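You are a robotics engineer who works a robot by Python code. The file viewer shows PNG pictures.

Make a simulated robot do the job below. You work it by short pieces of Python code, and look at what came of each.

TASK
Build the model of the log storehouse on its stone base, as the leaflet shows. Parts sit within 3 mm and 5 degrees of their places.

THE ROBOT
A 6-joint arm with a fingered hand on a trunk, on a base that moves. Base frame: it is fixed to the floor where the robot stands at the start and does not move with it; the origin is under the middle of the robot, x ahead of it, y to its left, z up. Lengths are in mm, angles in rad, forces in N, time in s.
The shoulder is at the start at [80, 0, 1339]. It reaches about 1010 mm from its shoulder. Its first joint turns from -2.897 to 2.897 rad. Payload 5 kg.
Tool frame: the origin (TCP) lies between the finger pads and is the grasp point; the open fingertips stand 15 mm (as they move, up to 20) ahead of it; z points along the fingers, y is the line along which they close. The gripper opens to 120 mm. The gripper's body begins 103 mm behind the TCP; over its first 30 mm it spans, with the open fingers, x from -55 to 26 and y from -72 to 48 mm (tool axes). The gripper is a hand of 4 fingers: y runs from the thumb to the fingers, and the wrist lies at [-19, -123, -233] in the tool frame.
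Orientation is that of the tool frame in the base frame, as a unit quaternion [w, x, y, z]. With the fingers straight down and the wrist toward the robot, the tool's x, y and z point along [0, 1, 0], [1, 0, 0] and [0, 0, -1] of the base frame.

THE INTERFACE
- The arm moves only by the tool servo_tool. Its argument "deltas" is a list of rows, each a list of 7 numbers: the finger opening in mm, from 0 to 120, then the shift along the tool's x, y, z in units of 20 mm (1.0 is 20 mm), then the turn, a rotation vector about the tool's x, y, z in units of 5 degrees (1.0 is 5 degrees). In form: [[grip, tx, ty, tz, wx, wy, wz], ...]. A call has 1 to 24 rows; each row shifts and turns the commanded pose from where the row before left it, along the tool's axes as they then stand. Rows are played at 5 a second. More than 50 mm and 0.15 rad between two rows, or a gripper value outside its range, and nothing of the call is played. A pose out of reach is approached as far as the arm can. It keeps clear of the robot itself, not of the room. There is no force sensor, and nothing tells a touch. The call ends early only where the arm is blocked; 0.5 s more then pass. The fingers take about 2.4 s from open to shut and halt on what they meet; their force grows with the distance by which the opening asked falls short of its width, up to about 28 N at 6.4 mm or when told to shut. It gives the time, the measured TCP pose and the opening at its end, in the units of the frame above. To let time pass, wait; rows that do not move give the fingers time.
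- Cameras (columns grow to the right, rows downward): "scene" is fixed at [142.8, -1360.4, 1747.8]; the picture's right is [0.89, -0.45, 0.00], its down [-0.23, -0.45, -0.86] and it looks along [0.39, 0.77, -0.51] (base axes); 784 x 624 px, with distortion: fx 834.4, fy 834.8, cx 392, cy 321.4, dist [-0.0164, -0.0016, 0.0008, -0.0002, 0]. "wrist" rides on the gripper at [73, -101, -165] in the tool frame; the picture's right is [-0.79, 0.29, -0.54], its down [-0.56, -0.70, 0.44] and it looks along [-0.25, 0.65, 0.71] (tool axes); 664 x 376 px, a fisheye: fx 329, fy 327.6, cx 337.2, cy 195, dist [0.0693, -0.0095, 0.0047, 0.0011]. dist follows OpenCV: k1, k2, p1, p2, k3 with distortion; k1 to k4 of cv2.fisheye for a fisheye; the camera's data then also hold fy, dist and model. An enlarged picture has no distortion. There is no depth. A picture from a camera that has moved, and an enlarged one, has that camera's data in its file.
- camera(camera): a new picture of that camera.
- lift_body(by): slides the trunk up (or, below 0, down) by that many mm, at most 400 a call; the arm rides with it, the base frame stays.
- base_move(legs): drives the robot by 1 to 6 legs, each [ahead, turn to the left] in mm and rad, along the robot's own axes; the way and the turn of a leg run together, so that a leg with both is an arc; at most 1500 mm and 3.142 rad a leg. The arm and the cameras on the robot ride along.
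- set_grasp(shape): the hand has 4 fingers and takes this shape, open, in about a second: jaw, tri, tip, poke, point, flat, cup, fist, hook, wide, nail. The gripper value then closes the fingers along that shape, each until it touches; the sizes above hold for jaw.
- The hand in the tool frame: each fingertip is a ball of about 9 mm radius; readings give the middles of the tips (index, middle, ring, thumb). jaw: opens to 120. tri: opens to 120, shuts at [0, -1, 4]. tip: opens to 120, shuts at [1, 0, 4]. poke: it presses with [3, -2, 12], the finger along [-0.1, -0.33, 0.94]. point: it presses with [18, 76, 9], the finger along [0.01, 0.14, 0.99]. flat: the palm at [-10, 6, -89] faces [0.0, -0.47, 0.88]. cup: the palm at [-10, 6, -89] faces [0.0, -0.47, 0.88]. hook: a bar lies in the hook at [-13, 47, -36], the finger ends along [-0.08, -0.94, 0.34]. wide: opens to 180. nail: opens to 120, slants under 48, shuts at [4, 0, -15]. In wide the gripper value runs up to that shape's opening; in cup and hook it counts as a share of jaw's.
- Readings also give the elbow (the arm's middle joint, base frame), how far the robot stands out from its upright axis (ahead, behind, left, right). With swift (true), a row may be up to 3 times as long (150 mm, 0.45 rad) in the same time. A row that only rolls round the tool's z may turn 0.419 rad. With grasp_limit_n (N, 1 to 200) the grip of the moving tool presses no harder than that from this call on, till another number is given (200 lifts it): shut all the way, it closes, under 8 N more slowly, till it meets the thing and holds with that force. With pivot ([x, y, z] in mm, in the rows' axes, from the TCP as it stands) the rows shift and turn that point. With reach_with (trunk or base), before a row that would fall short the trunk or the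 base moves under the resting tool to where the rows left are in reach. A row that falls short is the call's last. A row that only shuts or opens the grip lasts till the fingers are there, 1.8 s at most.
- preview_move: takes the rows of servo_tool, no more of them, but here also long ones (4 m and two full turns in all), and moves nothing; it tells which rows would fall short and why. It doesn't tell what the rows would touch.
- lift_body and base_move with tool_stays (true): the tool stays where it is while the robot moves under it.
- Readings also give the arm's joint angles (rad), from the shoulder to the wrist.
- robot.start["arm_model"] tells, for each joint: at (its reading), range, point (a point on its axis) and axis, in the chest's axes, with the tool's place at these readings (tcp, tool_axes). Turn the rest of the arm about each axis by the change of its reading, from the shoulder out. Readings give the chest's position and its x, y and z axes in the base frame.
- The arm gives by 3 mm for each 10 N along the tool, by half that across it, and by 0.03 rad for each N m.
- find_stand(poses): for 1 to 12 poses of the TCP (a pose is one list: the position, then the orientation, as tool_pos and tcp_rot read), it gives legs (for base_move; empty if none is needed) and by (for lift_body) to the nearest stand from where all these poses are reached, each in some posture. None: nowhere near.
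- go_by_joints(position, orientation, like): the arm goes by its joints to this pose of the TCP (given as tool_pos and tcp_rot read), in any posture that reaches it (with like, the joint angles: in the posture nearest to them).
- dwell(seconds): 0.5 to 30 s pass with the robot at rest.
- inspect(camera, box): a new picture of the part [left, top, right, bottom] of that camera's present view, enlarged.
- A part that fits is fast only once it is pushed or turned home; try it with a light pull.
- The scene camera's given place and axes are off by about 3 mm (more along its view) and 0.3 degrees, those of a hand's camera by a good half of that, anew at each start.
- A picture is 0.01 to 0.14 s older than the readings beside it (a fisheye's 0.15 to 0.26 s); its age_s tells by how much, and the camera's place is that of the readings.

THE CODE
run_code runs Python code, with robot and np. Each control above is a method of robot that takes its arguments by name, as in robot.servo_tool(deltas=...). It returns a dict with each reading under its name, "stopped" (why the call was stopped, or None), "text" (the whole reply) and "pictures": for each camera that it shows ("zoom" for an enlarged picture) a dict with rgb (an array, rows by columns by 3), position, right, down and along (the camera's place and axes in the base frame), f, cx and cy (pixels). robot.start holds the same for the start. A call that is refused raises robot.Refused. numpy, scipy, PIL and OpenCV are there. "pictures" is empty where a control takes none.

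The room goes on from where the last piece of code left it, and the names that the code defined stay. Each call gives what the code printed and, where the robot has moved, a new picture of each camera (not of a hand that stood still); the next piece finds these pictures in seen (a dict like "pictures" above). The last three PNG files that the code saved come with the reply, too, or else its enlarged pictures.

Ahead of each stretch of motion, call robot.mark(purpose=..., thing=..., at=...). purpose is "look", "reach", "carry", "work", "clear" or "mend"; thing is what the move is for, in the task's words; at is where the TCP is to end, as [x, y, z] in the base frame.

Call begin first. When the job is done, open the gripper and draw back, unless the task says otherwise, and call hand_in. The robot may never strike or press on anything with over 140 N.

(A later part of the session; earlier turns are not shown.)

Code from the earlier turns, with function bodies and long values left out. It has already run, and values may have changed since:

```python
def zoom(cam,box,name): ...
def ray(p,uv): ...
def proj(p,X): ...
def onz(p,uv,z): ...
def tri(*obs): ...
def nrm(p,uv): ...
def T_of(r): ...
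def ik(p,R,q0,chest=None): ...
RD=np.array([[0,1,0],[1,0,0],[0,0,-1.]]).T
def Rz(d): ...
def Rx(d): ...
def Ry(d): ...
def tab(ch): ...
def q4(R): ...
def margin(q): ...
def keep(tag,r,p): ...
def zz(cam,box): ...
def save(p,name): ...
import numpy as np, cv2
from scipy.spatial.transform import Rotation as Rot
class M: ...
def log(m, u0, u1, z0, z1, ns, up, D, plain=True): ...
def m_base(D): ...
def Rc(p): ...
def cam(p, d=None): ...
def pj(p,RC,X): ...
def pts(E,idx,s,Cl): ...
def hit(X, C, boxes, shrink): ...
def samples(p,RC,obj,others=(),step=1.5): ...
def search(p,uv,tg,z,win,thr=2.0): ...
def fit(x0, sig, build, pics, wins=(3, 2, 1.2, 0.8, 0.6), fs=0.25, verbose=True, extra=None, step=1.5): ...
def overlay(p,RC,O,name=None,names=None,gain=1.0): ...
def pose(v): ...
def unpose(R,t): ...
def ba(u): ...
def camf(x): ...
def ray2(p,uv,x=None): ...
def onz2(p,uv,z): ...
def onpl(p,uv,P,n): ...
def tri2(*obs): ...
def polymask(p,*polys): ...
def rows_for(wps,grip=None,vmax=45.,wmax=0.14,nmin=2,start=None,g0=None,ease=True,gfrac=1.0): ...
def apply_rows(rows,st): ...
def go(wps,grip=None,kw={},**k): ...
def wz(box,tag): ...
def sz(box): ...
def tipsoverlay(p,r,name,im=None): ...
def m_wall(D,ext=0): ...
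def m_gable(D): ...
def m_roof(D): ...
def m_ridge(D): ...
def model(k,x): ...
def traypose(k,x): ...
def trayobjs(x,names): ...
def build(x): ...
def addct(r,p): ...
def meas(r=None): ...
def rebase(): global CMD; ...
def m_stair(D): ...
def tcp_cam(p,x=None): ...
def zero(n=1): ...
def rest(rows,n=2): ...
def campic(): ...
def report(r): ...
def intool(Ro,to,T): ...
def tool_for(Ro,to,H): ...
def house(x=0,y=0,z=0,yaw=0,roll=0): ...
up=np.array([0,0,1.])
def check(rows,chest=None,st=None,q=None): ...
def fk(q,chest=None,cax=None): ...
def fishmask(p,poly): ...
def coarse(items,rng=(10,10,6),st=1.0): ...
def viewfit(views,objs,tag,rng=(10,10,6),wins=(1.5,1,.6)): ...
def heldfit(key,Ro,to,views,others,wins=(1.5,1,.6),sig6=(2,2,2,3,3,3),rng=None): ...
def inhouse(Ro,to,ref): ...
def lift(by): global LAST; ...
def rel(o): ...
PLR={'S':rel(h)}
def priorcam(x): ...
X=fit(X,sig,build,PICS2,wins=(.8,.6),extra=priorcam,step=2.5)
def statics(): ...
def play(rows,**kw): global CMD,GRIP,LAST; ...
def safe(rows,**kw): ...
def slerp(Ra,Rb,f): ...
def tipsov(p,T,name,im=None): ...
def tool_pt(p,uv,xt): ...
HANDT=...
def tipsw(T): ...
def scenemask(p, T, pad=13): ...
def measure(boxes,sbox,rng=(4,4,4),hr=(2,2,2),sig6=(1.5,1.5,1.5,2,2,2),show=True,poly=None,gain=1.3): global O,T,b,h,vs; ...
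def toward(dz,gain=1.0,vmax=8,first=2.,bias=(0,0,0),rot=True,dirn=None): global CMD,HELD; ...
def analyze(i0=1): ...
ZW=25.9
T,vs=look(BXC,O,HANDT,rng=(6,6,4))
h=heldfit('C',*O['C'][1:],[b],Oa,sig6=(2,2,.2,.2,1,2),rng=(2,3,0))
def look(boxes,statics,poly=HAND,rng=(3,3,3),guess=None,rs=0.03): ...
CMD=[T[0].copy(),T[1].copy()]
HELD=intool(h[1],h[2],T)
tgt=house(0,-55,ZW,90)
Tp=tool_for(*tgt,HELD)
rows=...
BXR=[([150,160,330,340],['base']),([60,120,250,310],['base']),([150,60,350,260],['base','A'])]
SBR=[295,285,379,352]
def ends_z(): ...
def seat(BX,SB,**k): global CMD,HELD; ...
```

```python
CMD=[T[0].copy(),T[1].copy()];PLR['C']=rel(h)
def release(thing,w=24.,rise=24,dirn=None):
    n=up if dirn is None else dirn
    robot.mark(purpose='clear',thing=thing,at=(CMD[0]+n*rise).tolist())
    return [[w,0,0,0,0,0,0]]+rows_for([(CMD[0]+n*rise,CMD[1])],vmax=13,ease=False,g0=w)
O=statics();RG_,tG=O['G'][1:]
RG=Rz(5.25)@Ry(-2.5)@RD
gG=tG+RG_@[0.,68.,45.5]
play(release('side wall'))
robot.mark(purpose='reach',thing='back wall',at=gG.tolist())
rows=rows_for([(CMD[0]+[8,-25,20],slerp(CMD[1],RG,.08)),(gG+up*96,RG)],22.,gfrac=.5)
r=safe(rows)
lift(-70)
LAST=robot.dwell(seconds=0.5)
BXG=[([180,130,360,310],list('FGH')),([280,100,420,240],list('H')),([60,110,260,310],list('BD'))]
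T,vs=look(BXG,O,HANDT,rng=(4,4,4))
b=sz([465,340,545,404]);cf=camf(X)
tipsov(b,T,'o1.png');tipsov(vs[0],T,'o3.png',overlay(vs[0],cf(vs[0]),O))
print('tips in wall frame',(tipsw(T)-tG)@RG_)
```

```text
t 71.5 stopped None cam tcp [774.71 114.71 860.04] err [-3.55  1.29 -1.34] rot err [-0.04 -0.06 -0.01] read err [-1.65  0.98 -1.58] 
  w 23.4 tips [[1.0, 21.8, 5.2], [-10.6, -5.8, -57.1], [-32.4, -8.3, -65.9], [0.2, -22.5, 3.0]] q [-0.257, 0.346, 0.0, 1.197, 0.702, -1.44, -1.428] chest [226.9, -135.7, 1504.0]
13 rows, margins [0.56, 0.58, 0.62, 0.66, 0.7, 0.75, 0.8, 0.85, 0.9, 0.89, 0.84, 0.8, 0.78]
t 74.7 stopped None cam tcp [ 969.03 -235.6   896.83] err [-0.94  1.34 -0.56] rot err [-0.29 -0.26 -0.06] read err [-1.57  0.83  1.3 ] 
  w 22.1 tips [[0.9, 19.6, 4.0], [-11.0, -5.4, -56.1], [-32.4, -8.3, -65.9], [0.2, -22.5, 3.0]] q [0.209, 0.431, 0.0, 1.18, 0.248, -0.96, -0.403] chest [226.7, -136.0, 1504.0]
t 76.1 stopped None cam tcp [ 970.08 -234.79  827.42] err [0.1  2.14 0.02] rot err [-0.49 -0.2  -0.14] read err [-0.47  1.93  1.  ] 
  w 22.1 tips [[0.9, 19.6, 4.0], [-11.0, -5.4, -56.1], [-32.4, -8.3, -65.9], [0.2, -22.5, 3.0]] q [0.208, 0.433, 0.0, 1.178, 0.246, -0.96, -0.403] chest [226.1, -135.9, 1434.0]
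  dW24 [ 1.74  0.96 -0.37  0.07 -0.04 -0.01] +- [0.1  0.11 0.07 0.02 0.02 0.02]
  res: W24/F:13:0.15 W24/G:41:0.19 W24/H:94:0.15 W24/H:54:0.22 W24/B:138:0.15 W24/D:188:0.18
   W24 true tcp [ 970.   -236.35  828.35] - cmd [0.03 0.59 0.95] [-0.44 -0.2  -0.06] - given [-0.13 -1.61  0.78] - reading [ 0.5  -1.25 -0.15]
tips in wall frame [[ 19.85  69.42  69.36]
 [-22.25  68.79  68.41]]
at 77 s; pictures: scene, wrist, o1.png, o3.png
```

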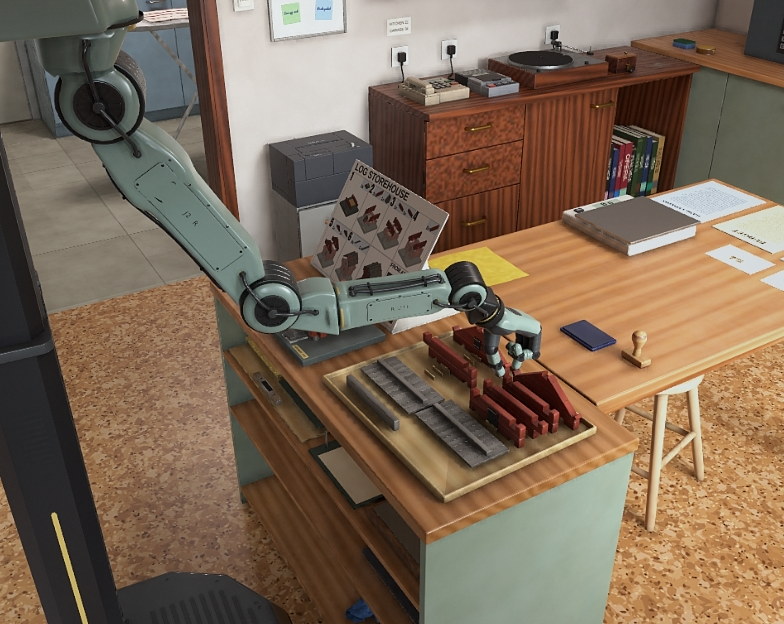

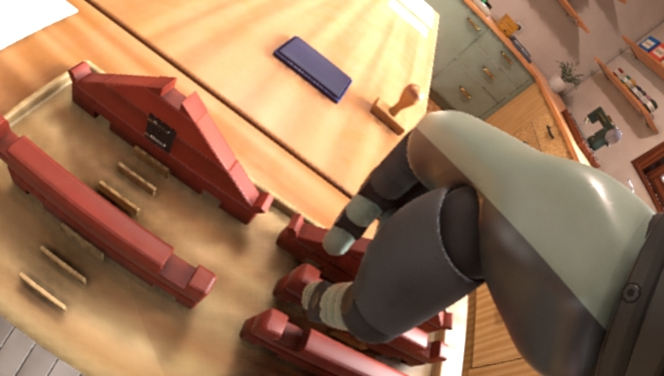

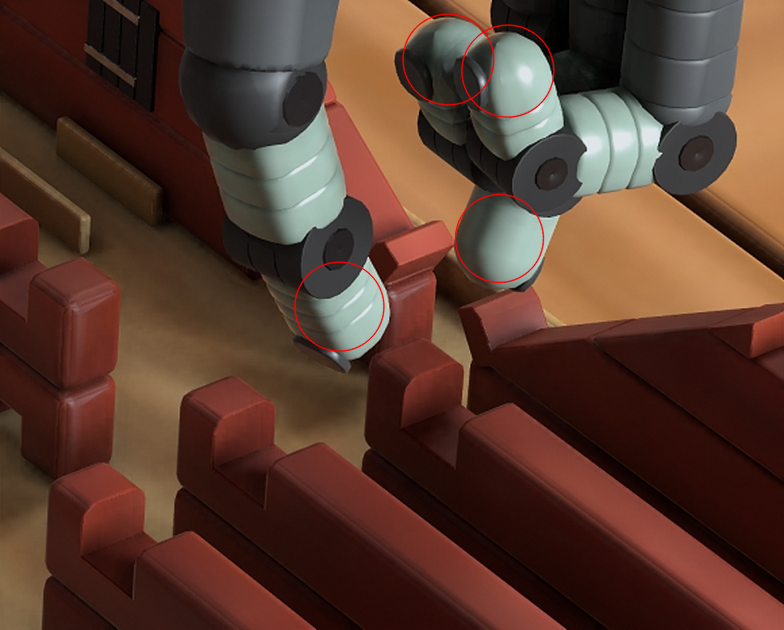

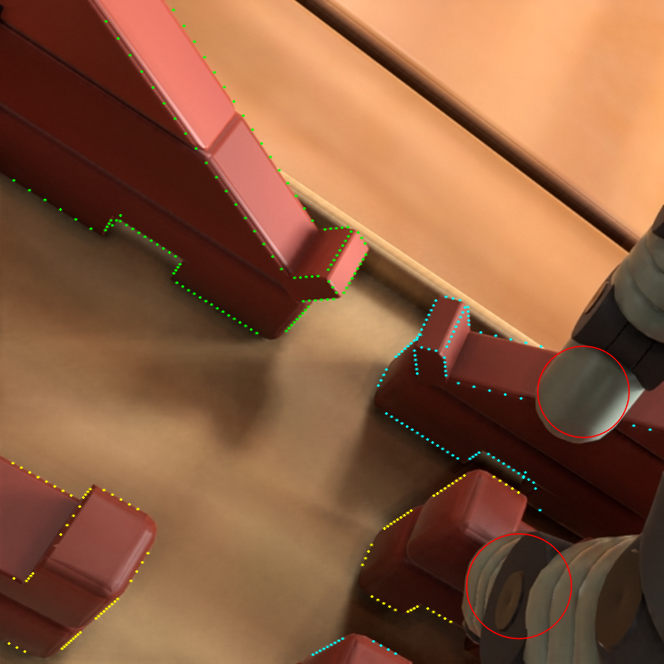

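```python
CMD=[T[0]-up*.4,T[1].copy()]
mid=tipsw(CMD).mean(0);want=tG+RG_@[1.0,69.,40.7]
play(rows_for([(CMD[0]+(want-mid)*[1,1,0]-up*8,CMD[1]),(CMD[0]+want-mid,CMD[1])],vmax=12))
robot.mark(purpose='work',thing='back wall',at=(CMD[0]+RG_[:,1]*47).tolist())
r=play(rest([[0.,0,0,0,0,0,0]]+rows_for([(CMD[0]+RG_@[-0.3,47.5,0.3],CMD[1])],vmax=13,g0=0.),1),grasp_limit_n=10)
Oa={k:v for k,v in statics().items() if k!='G'}
O=dict(Oa);O['G']=(model('G',X),RG_,tG+RG_@[0,47,0])
b=sz([475,345,560,425]);cf=camf(X);scenemask(b,CMD)
h=heldfit('G',*O['G'][1:],[b],Oa,sig6=(2,2,.2,.2,1,2),rng=(2,4,0));O['G']=h
print('slid',RG_.T@(h[2]-tG))
tipsov(b,CMD,'o1.png',overlay(b,cf(b),O))
```

```text
t 77.7 stopped None cam tcp [ 970.69 -234.42  800.53] err [-1.52  1.83  0.36] rot err [ 0.01  0.02 -0.13] read err [0.09 0.65 1.24] 
  w 22.1 tips [[0.9, 19.6, 4.0], [-11.0, -5.4, -56.1], [-32.4, -8.3, -65.9], [0.2, -22.5, 3.0]] q [0.208, 0.449, 0.0, 1.07, 0.264, -0.873, -0.431] chest [226.4, -136.0, 1434.0]
t 80.3 stopped None cam tcp [ 967.57 -189.31  800.56] err [ 0.04 -0.33  0.09] rot err [-0.06 -0.01 -0.12] read err [-0.83 -1.22 -1.26] 
  w 9.6 tips [[2.4, 12.2, 4.8], [-11.3, -1.9, -70.1], [-32.8, -5.0, -78.7], [-0.2, -16.5, 3.7]] q [0.124, 0.408, 0.0, 1.134, 0.192, -0.874, -0.318] chest [226.4, -136.3, 1434.0]
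  hv [ 0.31  0.21 -0.01 -0.05 -0.64  0.64] +- [0.22 0.24 0.2  0.05 0.23 0.06]
  res: S/h:128:0.05
slid [ 0.69 45.64 -0.01]
at 80 s; pictures: scene, wrist, o1.png
```

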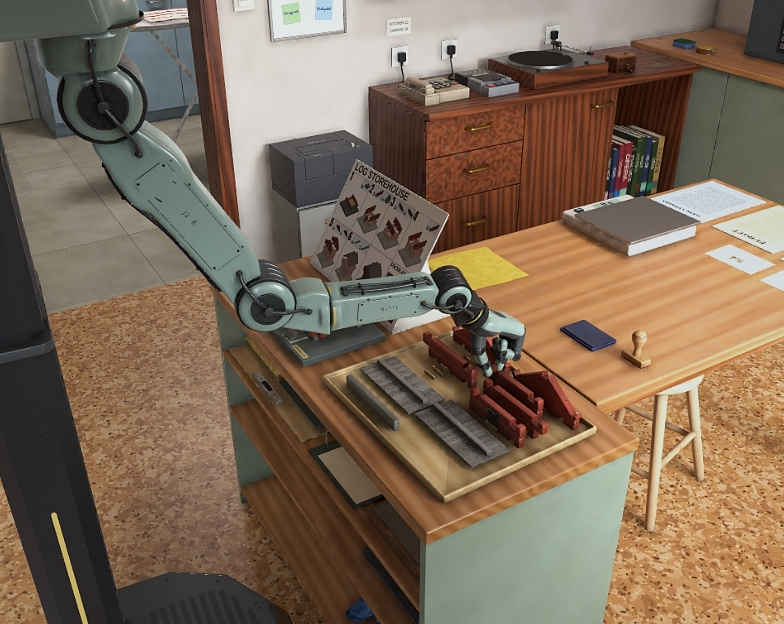

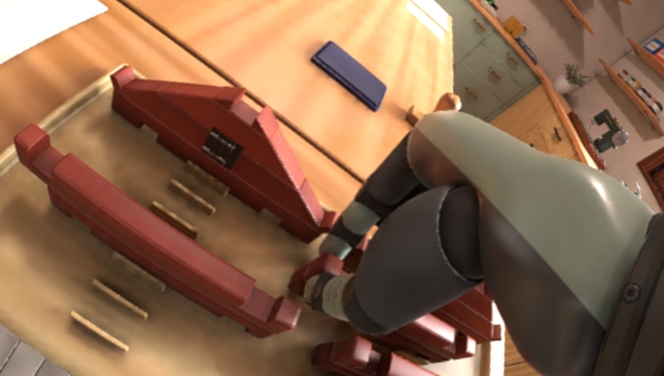

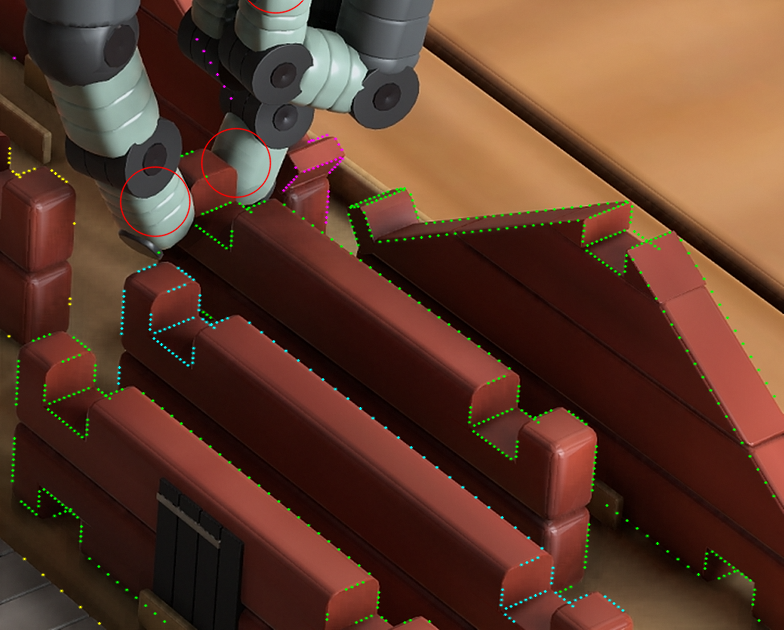

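```python
robot.mark(purpose='reach',thing='back wall',at=(CMD[0]-RG_[:,1]*52).tolist())
rows=[[20.5,0,0,0,0,0,0]]+rows_for([(CMD[0]+RG_@[1.2,-52,0.3],CMD[1])],vmax=16,g0=20.5)
r=play(rest(rows+[[0.,0,0,0,0,0,0]],1),grasp_limit_n=20)
KEY='G';HELD=intool(h[1],h[2],CMD);tgt=(h[1],h[2])
d=measure([([190,160,360,330],list('FH')),([40,110,240,310],list('B')),([130,60,310,240],list('D')),([230,280,380,376],list('EF'))],[470,345,560,425],rng=(3,3,3))
print('tips in wall frame',(tipsw(T)-h[2])@h[1])
```

```text
t 84.2 stopped None cam tcp [ 971.6  -238.6   799.93] err [-1.91  2.05 -0.84] rot err [ 0.02  0.01 -0.13] read err [-0.92 -0.05 -0.86] 
  w 12.0 tips [[2.6, 14.1, 5.1], [-12.0, -3.6, -65.3], [-32.8, -7.5, -74.1], [0.4, -13.5, 3.2]] q [0.215, 0.454, 0.0, 1.061, 0.269, -0.871, -0.442] chest [226.5, -136.1, 1434.0]
  dW25 [ 2.37  0.99  0.96  0.09 -0.02 -0.  ] +- [0.08 0.09 0.05 0.02 0.02 0.02]
  res: W25/F:42:0.21 W25/H:63:0.16 W25/B:137:0.11 W25/D:167:0.14 W25/E:2:0.11 W25/F:97:0.10
   W25 true tcp [ 972.68 -240.95  800.2 ] - cmd [-0.84 -0.31 -0.56] [ 0.07 -0.05 -0.07] - given [ 1.08 -2.35  0.27] - reading [ 0.08 -0.25  0.3 ]
  hv [-2.01  0.15 -0.55 -0.33  4.52  0.23] +- [0.08 0.04 0.05 0.05 0.13 0.04]
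  res: W25/h:113:0.10 S/h:98:0.04
offset from place [-0.84 -0.04  0.87  0.09  4.48  0.16]
  ends [array([-0.06, -0.06,  1.04]), array([ 0.25, -0.05,  0.64])]
tips in wall frame [[ 14.45  20.48  40.03]
 [-13.22  18.76  38.78]]
at 84 s; pictures: scene, wrist, o1.png, o2.png
```

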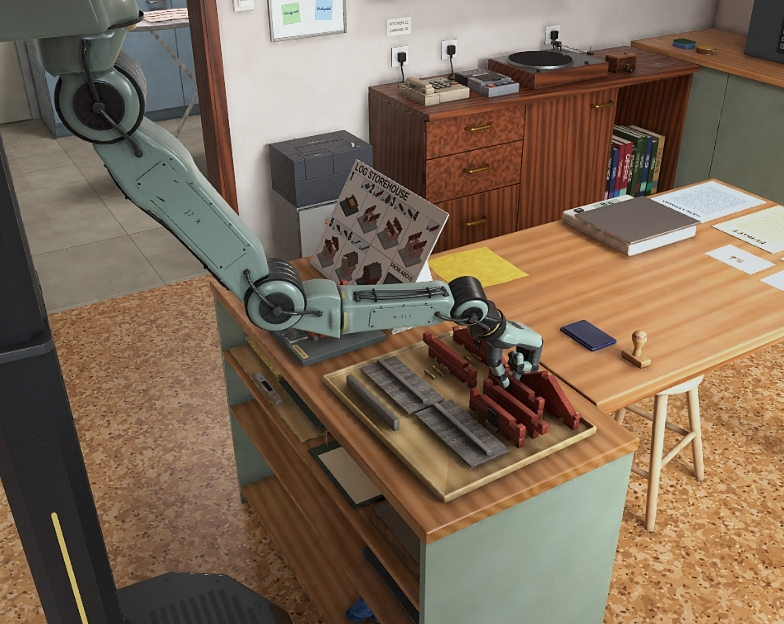

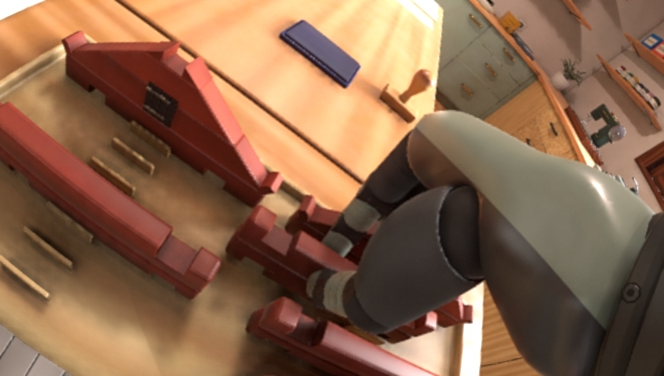

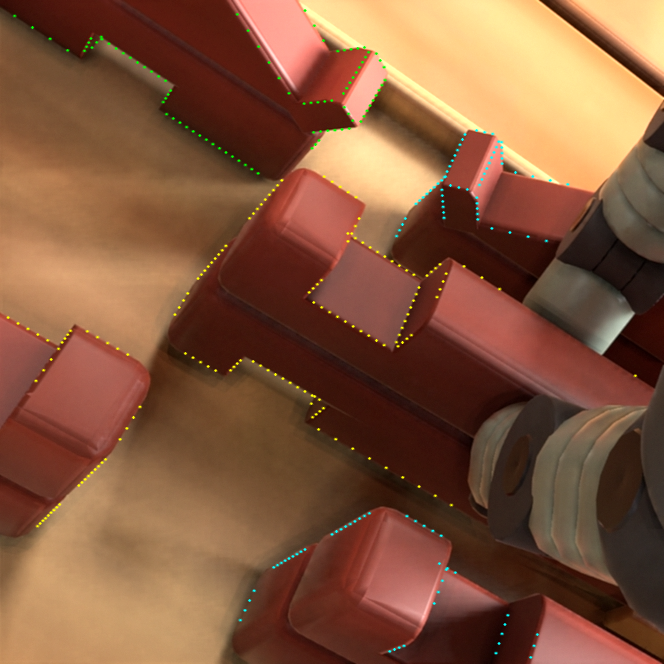

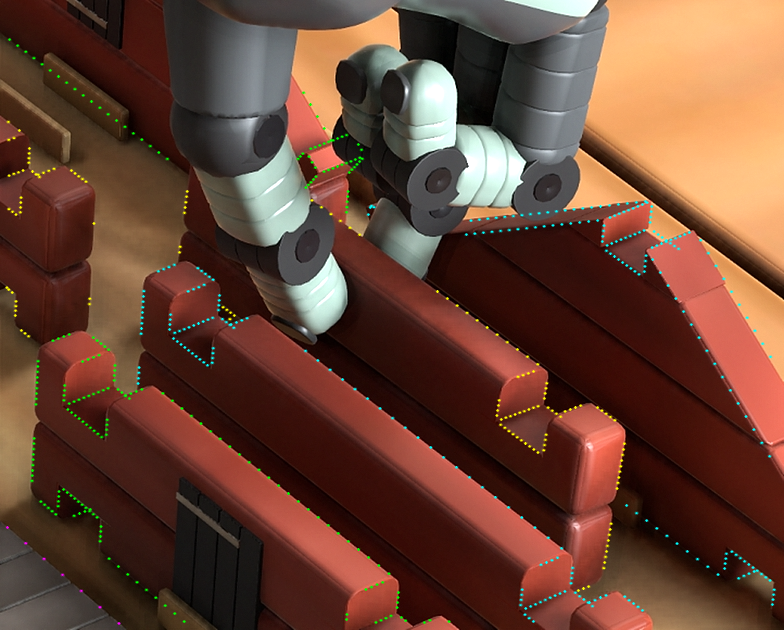

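```python
CMD=[T[0].copy(),T[1].copy()];HELD=intool(h[1],h[2],T)
tgt=house(54.55,-0.3,ZW+24,0);Tp=tool_for(*tgt,HELD);print(Tp[0])
rows=rows_for([(CMD[0]+up*22,CMD[1])],vmax=11,ease=False)
rows+=rows_for([(CMD[0]+[0,0,62],CMD[1]),(CMD[0]+[-30,30,90],slerp(CMD[1],Tp[1],.1)),(Tp[0]+[8,-40,44],slerp(CMD[1],Tp[1],.92)),(Tp[0]+up*40,Tp[1]),(Tp[0]+up*30,Tp[1])],start=apply_rows(rows,CMD),vmax=40,wmax=.125)
robot.mark(purpose='carry',thing='back wall',at=Tp[0].tolist())
r=safe(rest(rows))
BXB=[([190,170,360,340],['base','A']),([100,200,280,376],['base','A']),([220,260,400,376],['base','C'])];SBB=[315,262,395,326]
d=measure(BXB,SBB,hr=(3,3,3),sig6=(2,2,2,3,3,3))
```

```text
[807.39 188.24 861.2 ]
19 rows, margins [0.71, 0.75, 0.82, 0.92, 0.85, 0.84, 0.83, 0.83, 0.82, 0.81, 0.8, 0.79, 0.77, 0.75, 0.74, 0.74, 0.76, 0.76, 0.76]
t 88.1 stopped None cam tcp [804.72 189.88 893.5 ] err [-2.66  1.64  2.3 ] rot err [ 0.25 -0.01 -0.04] read err [-2.49  0.46  2.4 ] 
  w 11.3 tips [[2.6, 14.1, 5.1], [-10.4, -3.2, -68.8], [-33.3, -5.4, -78.1], [0.4, -13.5, 3.2]] q [-0.73, 0.218, 0.0, 1.663, -0.447, -1.262, 0.637] chest [226.2, -135.9, 1434.0]
  dW26 [ 2.41 -0.21  2.57 -0.01 -0.02 -0.03] +- [0.13 0.13 0.16 0.03 0.03 0.02]
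  res: W26/base:59:0.09 W26/A:51:0.19 W26/base:59:0.07 W26/A:65:0.22 W26/base:50:0.19 W26/C:12:0.35
   W26 true tcp [807.39 187.64 893.32] - cmd [ 0.01 -0.6   2.12] [ 0.24  0.01 -0.01] - given [ 2.67 -2.24 -0.18] - reading [ 2.49 -1.06 -0.28]
  hv [ 0.14  0.67  0.1   0.7  -0.87  0.23] +- [0.04 0.04 0.04 0.04 0.09 0.03]
  res: W26/h:115:0.09 S/h:129:0.06
offset from place [ 0.16  0.23 32.14  0.86 -0.93  0.22]
  ends [array([-0.25,  0.05, 32.97]), array([ 0.18,  0.06, 31.31])]
at 88 s; pictures: scene, wrist, o1.png, o2.png
```

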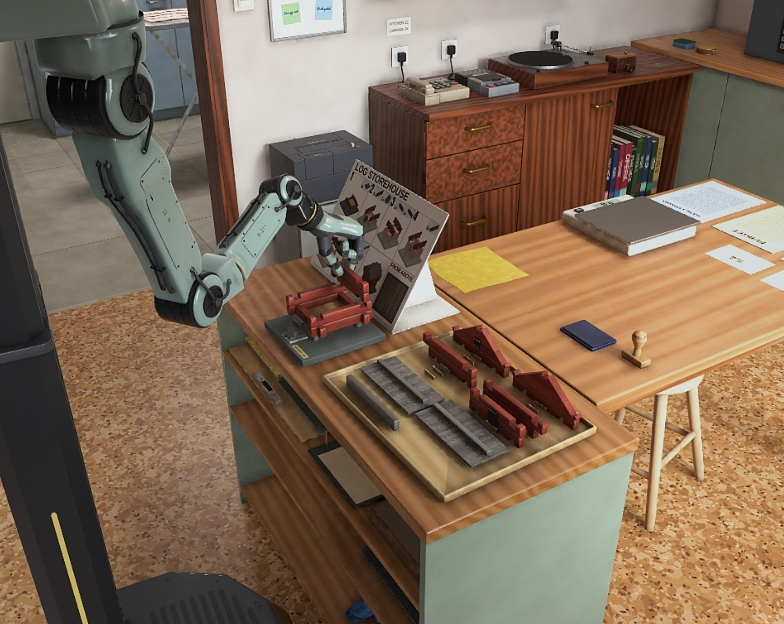

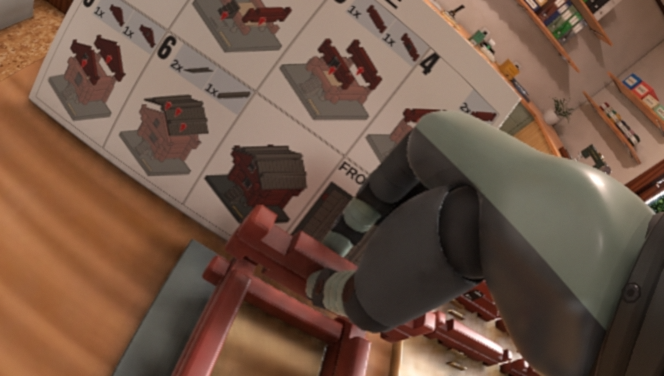

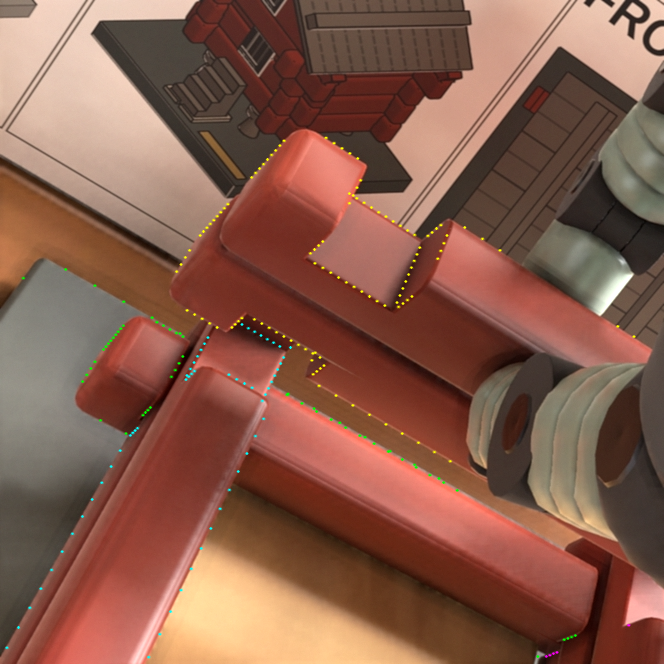

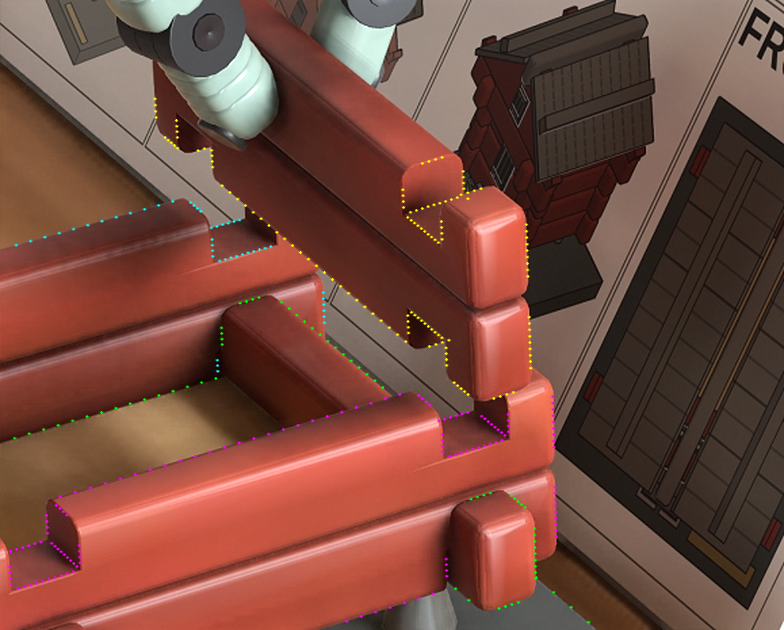

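```python
toward(15.,vmax=6)
d=measure(BXB,SBB,rng=(3,3,3),hr=None,sig6=(1,1,1,1,1,1))
if np.abs(d[:2]).max()<1.3 and abs(d[5])<.6: d=seat(BXB,SBB)
```

```text
t 89.4 stopped None cam tcp [807.13 190.4  877.48] err [-0.84  2.3   1.57] rot err [-0.23 -0.25  0.18] read err [-0.47  1.8  -0.11] 
  w 11.3 tips [[2.6, 14.1, 5.1], [-10.4, -3.2, -68.8], [-33.3, -5.4, -78.1], [0.4, -13.5, 3.2]] q [-0.731, 0.227, 0.0, 1.602, -0.459, -1.236, 0.651] chest [226.3, -135.8, 1434.0]
  dW27 [ 0.65  0.87  3.28  0.01 -0.06 -0.05] +- [0.12 0.12 0.13 0.03 0.03 0.02]
  res: W27/base:30:0.09 W27/A:40:0.11 W27/base:39:0.10 W27/A:53:0.15 W27/base:29:0.16 W27/C:10:0.09
   W27 true tcp [809.16 188.82 875.24] - cmd [ 1.2   0.71 -0.67] [-0.23 -0.21  0.25] - given [ 2.03 -1.59 -2.24] - reading [ 1.66 -1.08 -0.56]
  hv [ 0.23 -0.03 -0.19 -0.   -0.11  0.01] +- [0.05 0.04 0.04 0.04 0.09 0.03]
  res: W27/h:112:0.10 S/h:143:0.08
offset from place [ 1.69  0.39 14.21 -0.25 -0.3   0.25]
  ends [array([ 1.39,  0.44, 13.97]), array([ 1.87,  0.44, 14.45])]
at 89 s; pictures: scene, wrist, o1.png, o2.png
```

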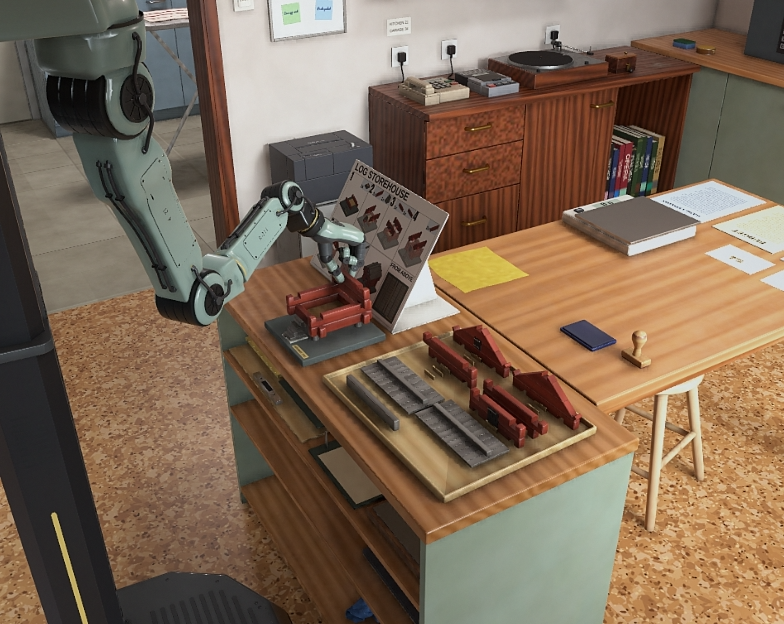

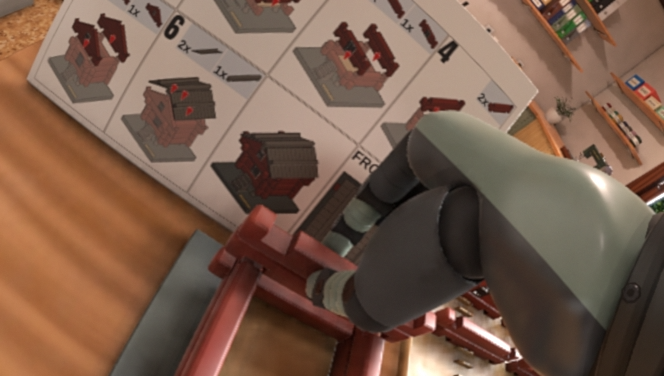

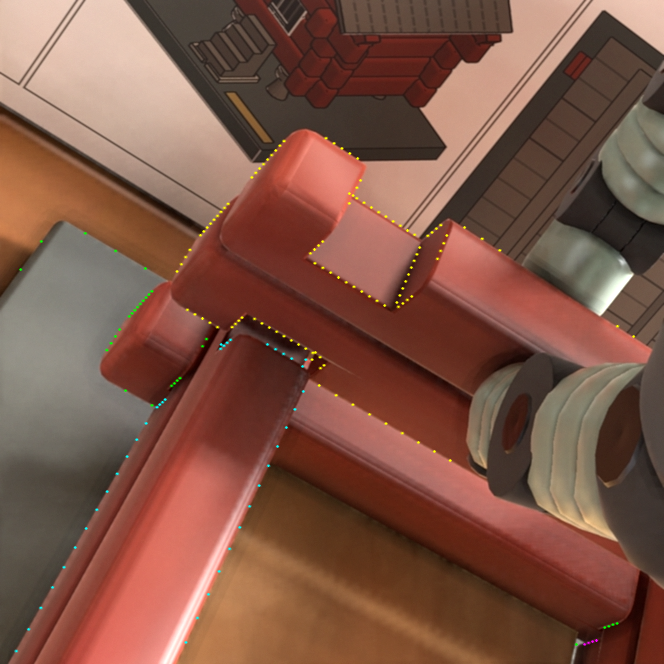

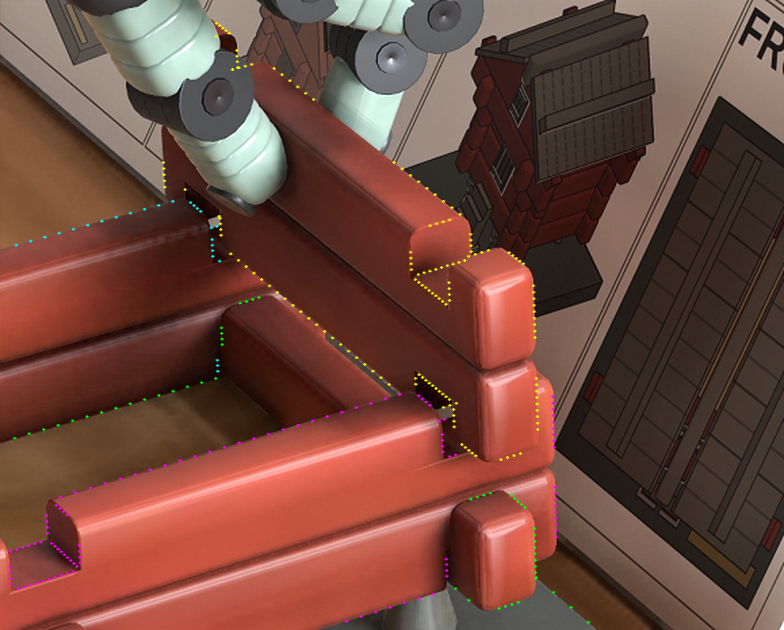

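```python
toward(13.,first=1.3,rot=False)
d=measure(BXB,SBB,rng=(3,3,3),hr=None,sig6=(1,1,1,1,1,1))
if np.abs(d[:2]).max()<.8 and abs(d[5])<.6: d=seat(BXB,SBB)
```

```text
t 90.1 stopped None cam tcp [806.29 188.89 875.15] err [-1.21  0.59  1.12] rot err [ 0.09 -0.17 -0.06] read err [-1.21  1.1   2.37] 
  w 11.3 tips [[2.6, 14.1, 5.1], [-10.4, -3.2, -68.8], [-33.3, -5.4, -78.1], [0.4, -13.5, 3.2]] q [-0.733, 0.223, 0.0, 1.604, -0.461, -1.234, 0.654] chest [226.4, -135.7, 1434.0]
  dW28 [ 0.42  0.01  1.54  0.   -0.03 -0.04] +- [0.13 0.13 0.14 0.03 0.03 0.02]
  res: W28/base:28:0.04 W28/A:32:0.15 W28/base:39:0.06 W28/A:45:0.19 W28/base:27:0.18 W28/C:11:0.12
   W28 true tcp [807.52 188.3  874.35] - cmd [0.02 0.   0.33] [ 0.08 -0.15 -0.01] - given [ 1.23 -0.59 -0.8 ] - reading [ 1.22 -1.1  -2.05]
  hv [ 0.22  0.05 -0.19  0.07 -0.02  0.06] +- [0.05 0.04 0.05 0.05 0.09 0.03]
  res: W28/h:108:0.08 S/h:138:0.09
offset from place [ 0.35  0.09 13.11 -0.11 -0.48  0.3 ]
  ends [array([-0.03,  0.11, 13.  ]), array([ 0.53,  0.12, 13.22])]
t 91.4 stopped None cam tcp [805.84 189.34 869.72] err [-1.34  1.16 -0.32] rot err [-0.01  0.09  0.01] read err [-2.38  1.22 -0.74] 
  w 11.3 tips [[2.6, 14.1, 5.1], [-10.4, -3.2, -68.8], [-33.3, -5.4, -78.1], [0.4, -13.5, 3.2]] q [-0.735, 0.22, 0.0, 1.595, -0.463, -1.223, 0.661] chest [226.4, -135.8, 1434.0]
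  dW29 [ 1.47  0.41  0.69 -0.01 -0.01 -0.03] +- [0.13 0.13 0.14 0.03 0.03 0.03]
  res: W29/base:27:0.05 W29/A:32:0.09 W29/base:38:0.07 W29/A:45:0.15 W29/base:29:0.09 W29/C:10:0.24
   W29 true tcp [806.49 187.83 869.91] - cmd [-0.69 -0.35 -0.13] [-0.03  0.11  0.03] - given [ 0.65 -1.51  0.19] - reading [ 1.69 -1.57  0.61]
  hv [ 0.21  0.19 -0.26  0.27 -0.43 -0.36] +- [0.06 0.05 0.05 0.05 0.1  0.04]
  res: W29/h:93:0.10 S/h:99:0.15
offset from place [-0.56 -0.14  8.42  0.1  -0.82 -0.04]
  ends [array([-0.7 , -0.16,  8.52]), array([-0.77, -0.16,  8.32])]
t 92.5 stopped None cam tcp [804.73 187.58 862.42] err [-1.76 -0.25  1.83] rot err [-0.04 -0.04 -0.07] read err [-1.89  1.17  2.01] 
  w 11.4 tips [[2.6, 14.1, 5.1], [-10.4, -3.2, -68.8], [-33.3, -5.4, -78.1], [0.9, -13.7, 3.2]] q [-0.733, 0.216, 0.0, 1.574, -0.466, -1.201, 0.67] chest [226.1, -135.9, 1434.1]
  dW30 [ 0.07 -0.45  2.47  0.   -0.03 -0.02] +- [0.12 0.12 0.14 0.03 0.03 0.03]
  res: W30/base:28:0.06 W30/A:33:0.05 W30/base:39:0.03 W30/A:44:0.14 W30/base:28:0.08 W30/C:8:0.11
   W30 true tcp [806.83 187.34 861.06] - cmd [ 0.34 -0.49  0.47] [-0.04 -0.02 -0.04] - given [ 2.1  -0.25 -1.36] - reading [ 2.23 -1.66 -1.54]
  hv [-0.44  0.2   0.43 -0.09  0.33  0.07] +- [0.06 0.05 0.05 0.05 0.1  0.04]
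  res: W30/h:92:0.08 S/h:93:0.08
offset from place [-0.69 -0.45  0.02  0.   -0.5  -0.  ]
  ends [array([-0.79, -0.45,  0.02]), array([-0.79, -0.45,  0.01])]
at 93 s; pictures: scene, wrist, o1.png, o2.png
```

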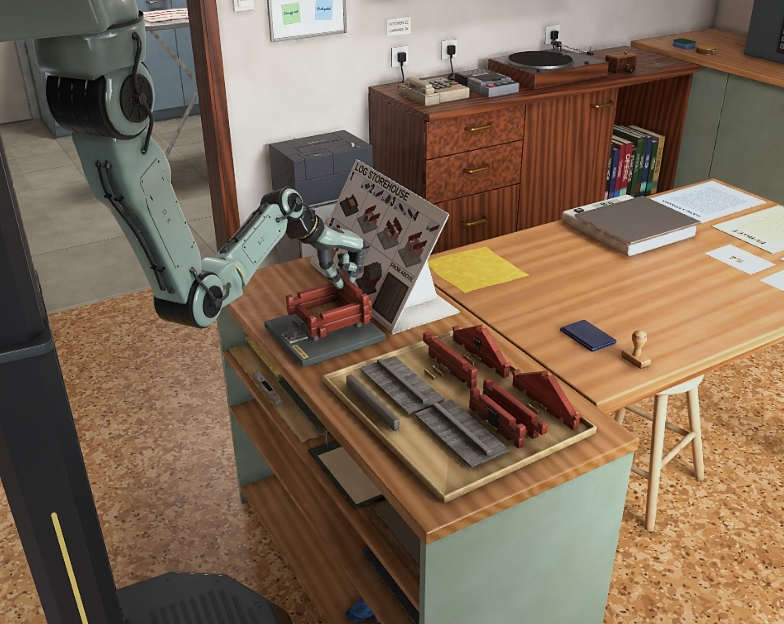

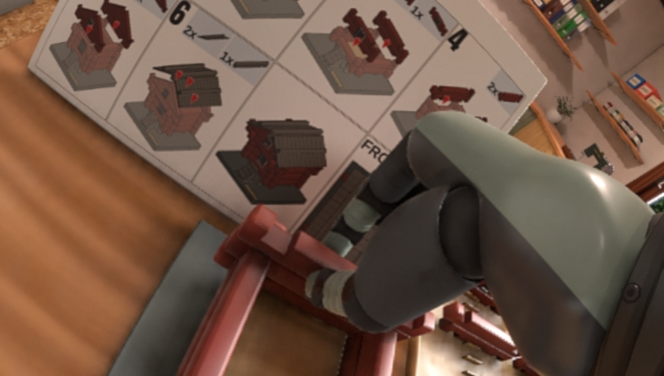

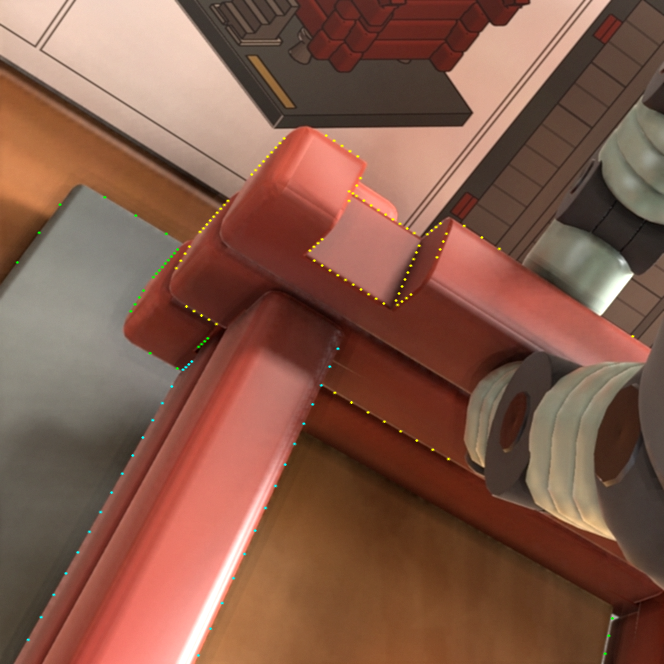

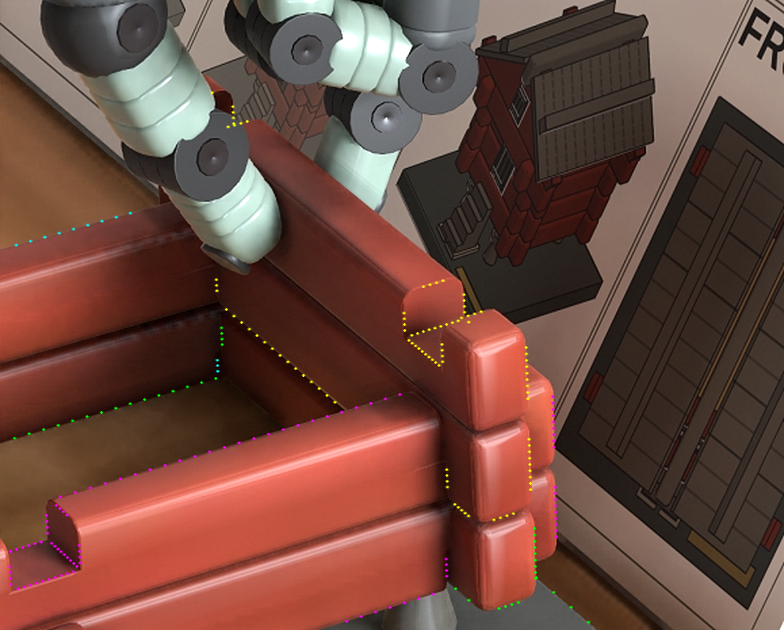

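```python
CMD=[T[0].copy(),T[1].copy()];PLR['G']=rel(h)
Rb=house()[0]
play(rows_for([(CMD[0]+Rb@[1.1,.6,0],CMD[1])],nmin=1,ease=False))
play(release('back wall'))
O=statics();RE,tE=O['E'][1:]
gE=tE+RE@[0.6,0.,45.5]
robot.mark(purpose='reach',thing='door wall',at=gE.tolist())
rows=rows_for([(CMD[0]+[5,-35,10],slerp(CMD[1],RG,.08)),(gE+[-10,40,48],RG),(gE+up*26,RG)],22.,gfrac=.5)
r=safe(rest(rows))
BXE=[([190,160,350,320],list('EF')),([230,90,380,240],list('H')),([100,230,260,376],['2']),([40,110,220,290],['B'])]
T,vs=look(BXE,O,HANDT,rng=(4,4,4))
b=sz([455,360,535,424]);cf=camf(X)
tipsov(b,T,'o1.png');tipsov(vs[0],T,'o3.png',overlay(vs[0],cf(vs[0]),O))
print('tips in wall frame',(tipsw(T)-tE)@RE)
def survey(keys,boxes,show='o2.png',sig=(1,1,.15,.15,.7,.7)):
    """refit placed parts in the scene camera"""
    ps=[sz(bx) for bx in boxes];O=statics();cf=camf(X)
    def bd(x):
        Q=dict(O)
        for k in keys:
            v=x['v'+k];Q[k]=(O[k][0],O[k][1]@Rot.from_rotvec(np.radians(v[3:])).as_matrix(),O[k][2]+O[k][1]@v[:3])
        return Q,cf
    y=fit({'v'+k:np.zeros(6) for k in keys},{'v'+k:sig for k in keys},bd,[(p,list(keys)) for p in ps],wins=(1.2,.8,.6),verbose=False)
    Q=bd(y)[0]
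    for k in keys:
        PLR[k]=rel(Q[k]);print(' ',k,'at',PLR[k][1],'angles',Rot.from_matrix(PLR[k][0]).as_euler('ZYX',degrees=True))
    if show: overlay(ps[0],cf(ps[0]),Q,show,gain=1.2)
survey('ACG',[[280,265,380,345]])
```

```text
t 93.0 stopped None cam tcp [806.77 188.74 861.17] err [-1.11  0.72  0.11] rot err [ 0.08  0.01 -0.02] read err [-2.68 -0.22  0.94] 
  w 11.4 tips [[2.6, 14.1, 5.1], [-10.4, -3.2, -68.8], [-33.3, -5.4, -78.1], [0.9, -13.7, 3.2]] q [-0.731, 0.22, 0.0, 1.569, -0.466, -1.201, 0.67] chest [225.8, -136.1, 1434.1]
t 94.8 stopped None cam tcp [805.55 188.74 884.99] err [-2.34  0.72 -0.07] rot err [ 0.07  0.01 -0.04] read err [-2.48  0.28 -0.06] 
  w 26.3 tips [[0.4, 20.7, 5.1], [-10.8, -5.7, -56.4], [-33.2, -7.2, -65.7], [0.2, -22.8, 3.3]] q [-0.733, 0.227, 0.0, 1.63, -0.456, -1.258, 0.641] chest [226.2, -135.8, 1434.0]
16 rows, margins [0.75, 0.76, 0.78, 0.8, 0.79, 0.79, 0.81, 0.84, 0.87, 0.87, 0.87, 0.88, 0.92, 0.94, 0.94, 0.94]
t 98.2 stopped None cam tcp [ 891.15 -312.35  825.39] err [-4.13 -0.25 -2.  ] rot err [-0.06  0.14 -0.42] read err [-4.28 -1.5  -2.2 ] 
  w 23.9 tips [[1.7, 19.5, 4.6], [-10.8, -3.4, -55.7], [-33.2, -7.2, -65.7], [0.4, -20.1, 3.3]] q [0.396, 0.3, 0.0, 1.375, 0.358, -1.084, -0.581] chest [226.0, -135.9, 1434.0]
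  dW31 [ 1.15  0.32 -0.17  0.01 -0.03  0.02] +- [0.1  0.1  0.07 0.02 0.02 0.02]
  res: W31/E:134:0.08 W31/F:116:0.10 W31/H:158:0.16 W31/2:48:0.21 W31/B:125:0.14
   W31 true tcp [ 891.19 -313.3   825.95] - cmd [-4.09 -1.2  -1.45] [-0.03  0.15 -0.41] - given [ 0.04 -0.95  0.55] - reading [0.19 0.3  0.75]
tips in wall frame [[ 16.11   0.74  66.25]
 [-23.52  -0.27  65.93]]
  A at [-0.55 55.49 25.89] angles [89.75 -0.23  0.05]
  C at [ -0.5  -55.19  25.81] angles [90.11 -0.43 -0.09]
  G at [54.07 -0.84 49.92] angles [-0.24  0.41 -0.02]
at 98 s; pictures: scene, wrist, o1.png, o3.png, o2.png
```

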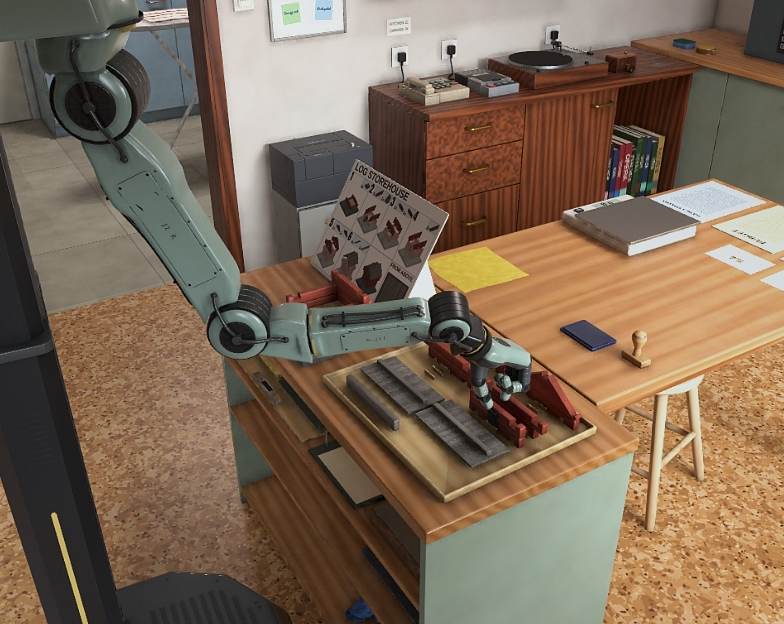

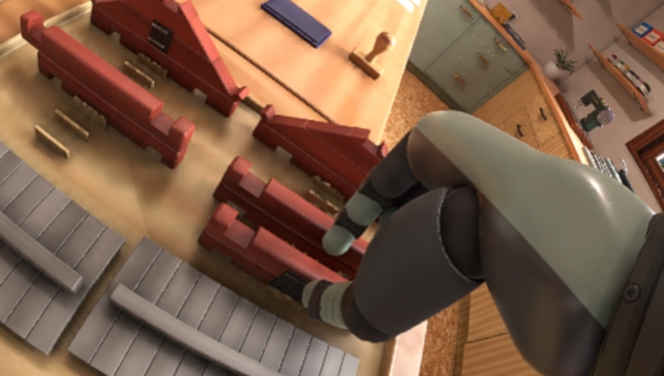

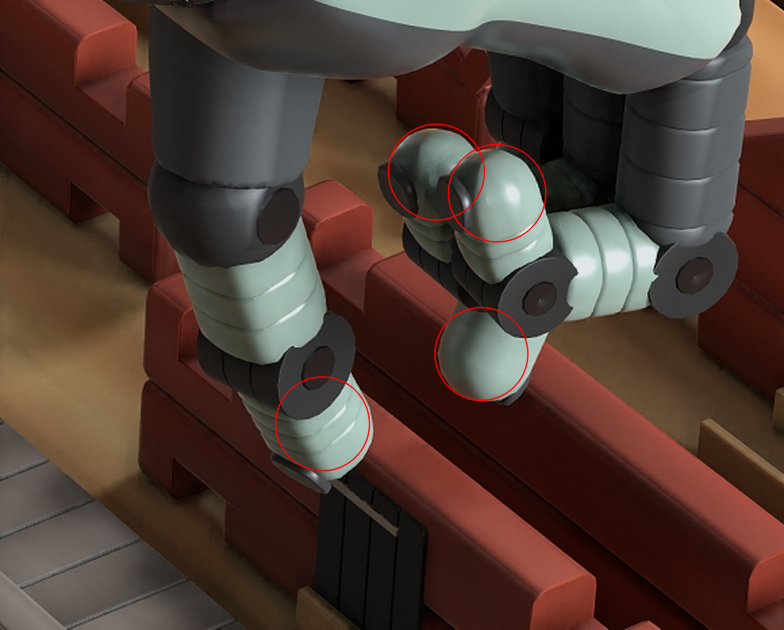

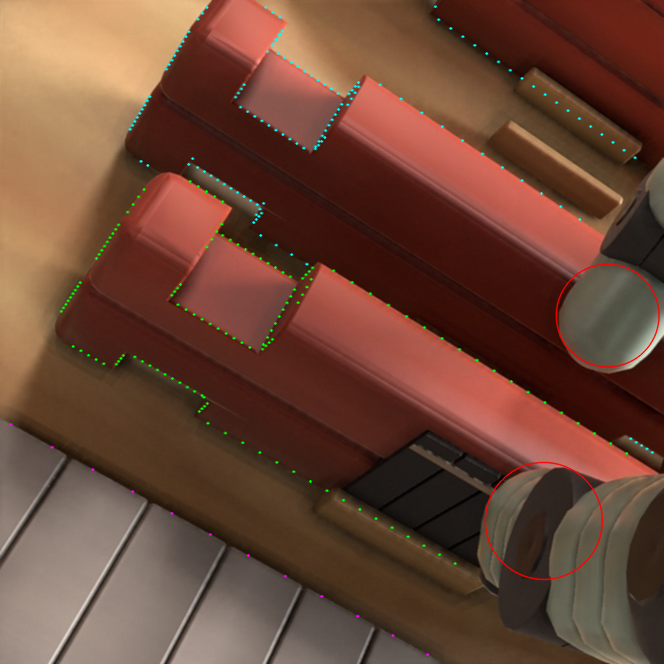

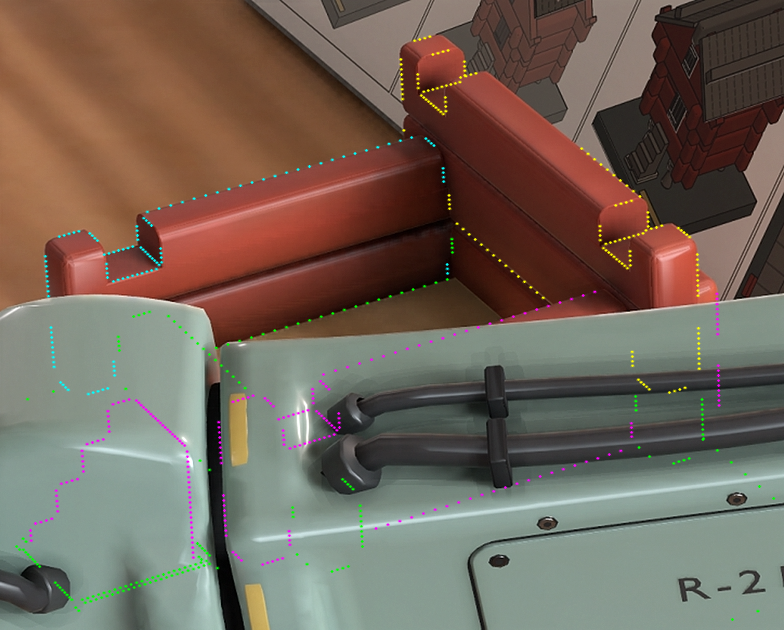

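```python
PLR['C']=(Rz(90.),np.array([-0.6,-55.5,25.8]))
CMD=[T[0].copy(),T[1].copy()]
def descend_pinch(want,force=20,vmax=12):
    mid=tipsw(CMD).mean(0)
    rows=rows_for([(CMD[0]+(want-mid)*[1,1,0]-up*6,CMD[1]),(CMD[0]+want-mid,CMD[1])],vmax=vmax)
    return play(rest(rows+[[0.,0,0,0,0,0,0]],1),grasp_limit_n=force)
descend_pinch(tE+RE@[-0.6,0,41.])
KEY='E';HELD=intool(RE,tE,CMD);tgt=(RE,tE)
d=measure([([190,160,350,320],list('F')),([230,70,380,220],list('H')),([80,210,240,376],['2']),([40,90,220,270],['B'])],[455,365,540,450],rng=(3,3,3),sig6=(1.5,1.5,1.5,2,4,2))
print('tips in wall frame',(tipsw(T)-h[2])@h[1])
```

```text
t 101.0 stopped None cam tcp [ 895.61 -310.36  799.94] err [ 1.31  2.89 -0.92] rot err [-0.06  0.03 -0.02] read err [0.59 2.75 0.34] 
  w 14.9 tips [[1.8, 13.3, 3.3], [-11.2, -3.9, -66.7], [-32.9, -6.7, -73.1], [0.6, -15.5, 2.6]] q [0.389, 0.312, 0.0, 1.285, 0.367, -1.009, -0.606] chest [226.3, -136.0, 1434.0]
  dW32 [ 2.14 -0.23  0.2   0.01 -0.02 -0.01] +- [0.11 0.11 0.08 0.02 0.02 0.02]
  res: W32/F:80:0.09 W32/H:117:0.17 W32/2:44:0.11 W32/B:128:0.13
   W32 true tcp [ 896.63 -311.82  801.07] - cmd [2.33 1.43 0.22] [-0.05  0.03  0.  ] - given [ 1.02 -1.46  1.14] - reading [ 1.73 -1.32 -0.13]
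  hv [-1.57 -0.1   0.23  0.01  1.01  1.11] +- [0.08 0.05 0.06 0.06 0.14 0.05]
  res: W32/h:64:0.16 S/h:126:0.17
offset from place [1.25 0.19 0.95 0.05 1.04 1.11]
  ends [array([0.4 , 0.16, 1.01]), array([2.53, 0.2 , 0.88])]
tips in wall frame [[ 13.44   1.46  41.72]
 [-15.38   1.02  40.73]]
at 101 s; pictures: scene, wrist, o1.png, o2.png
```

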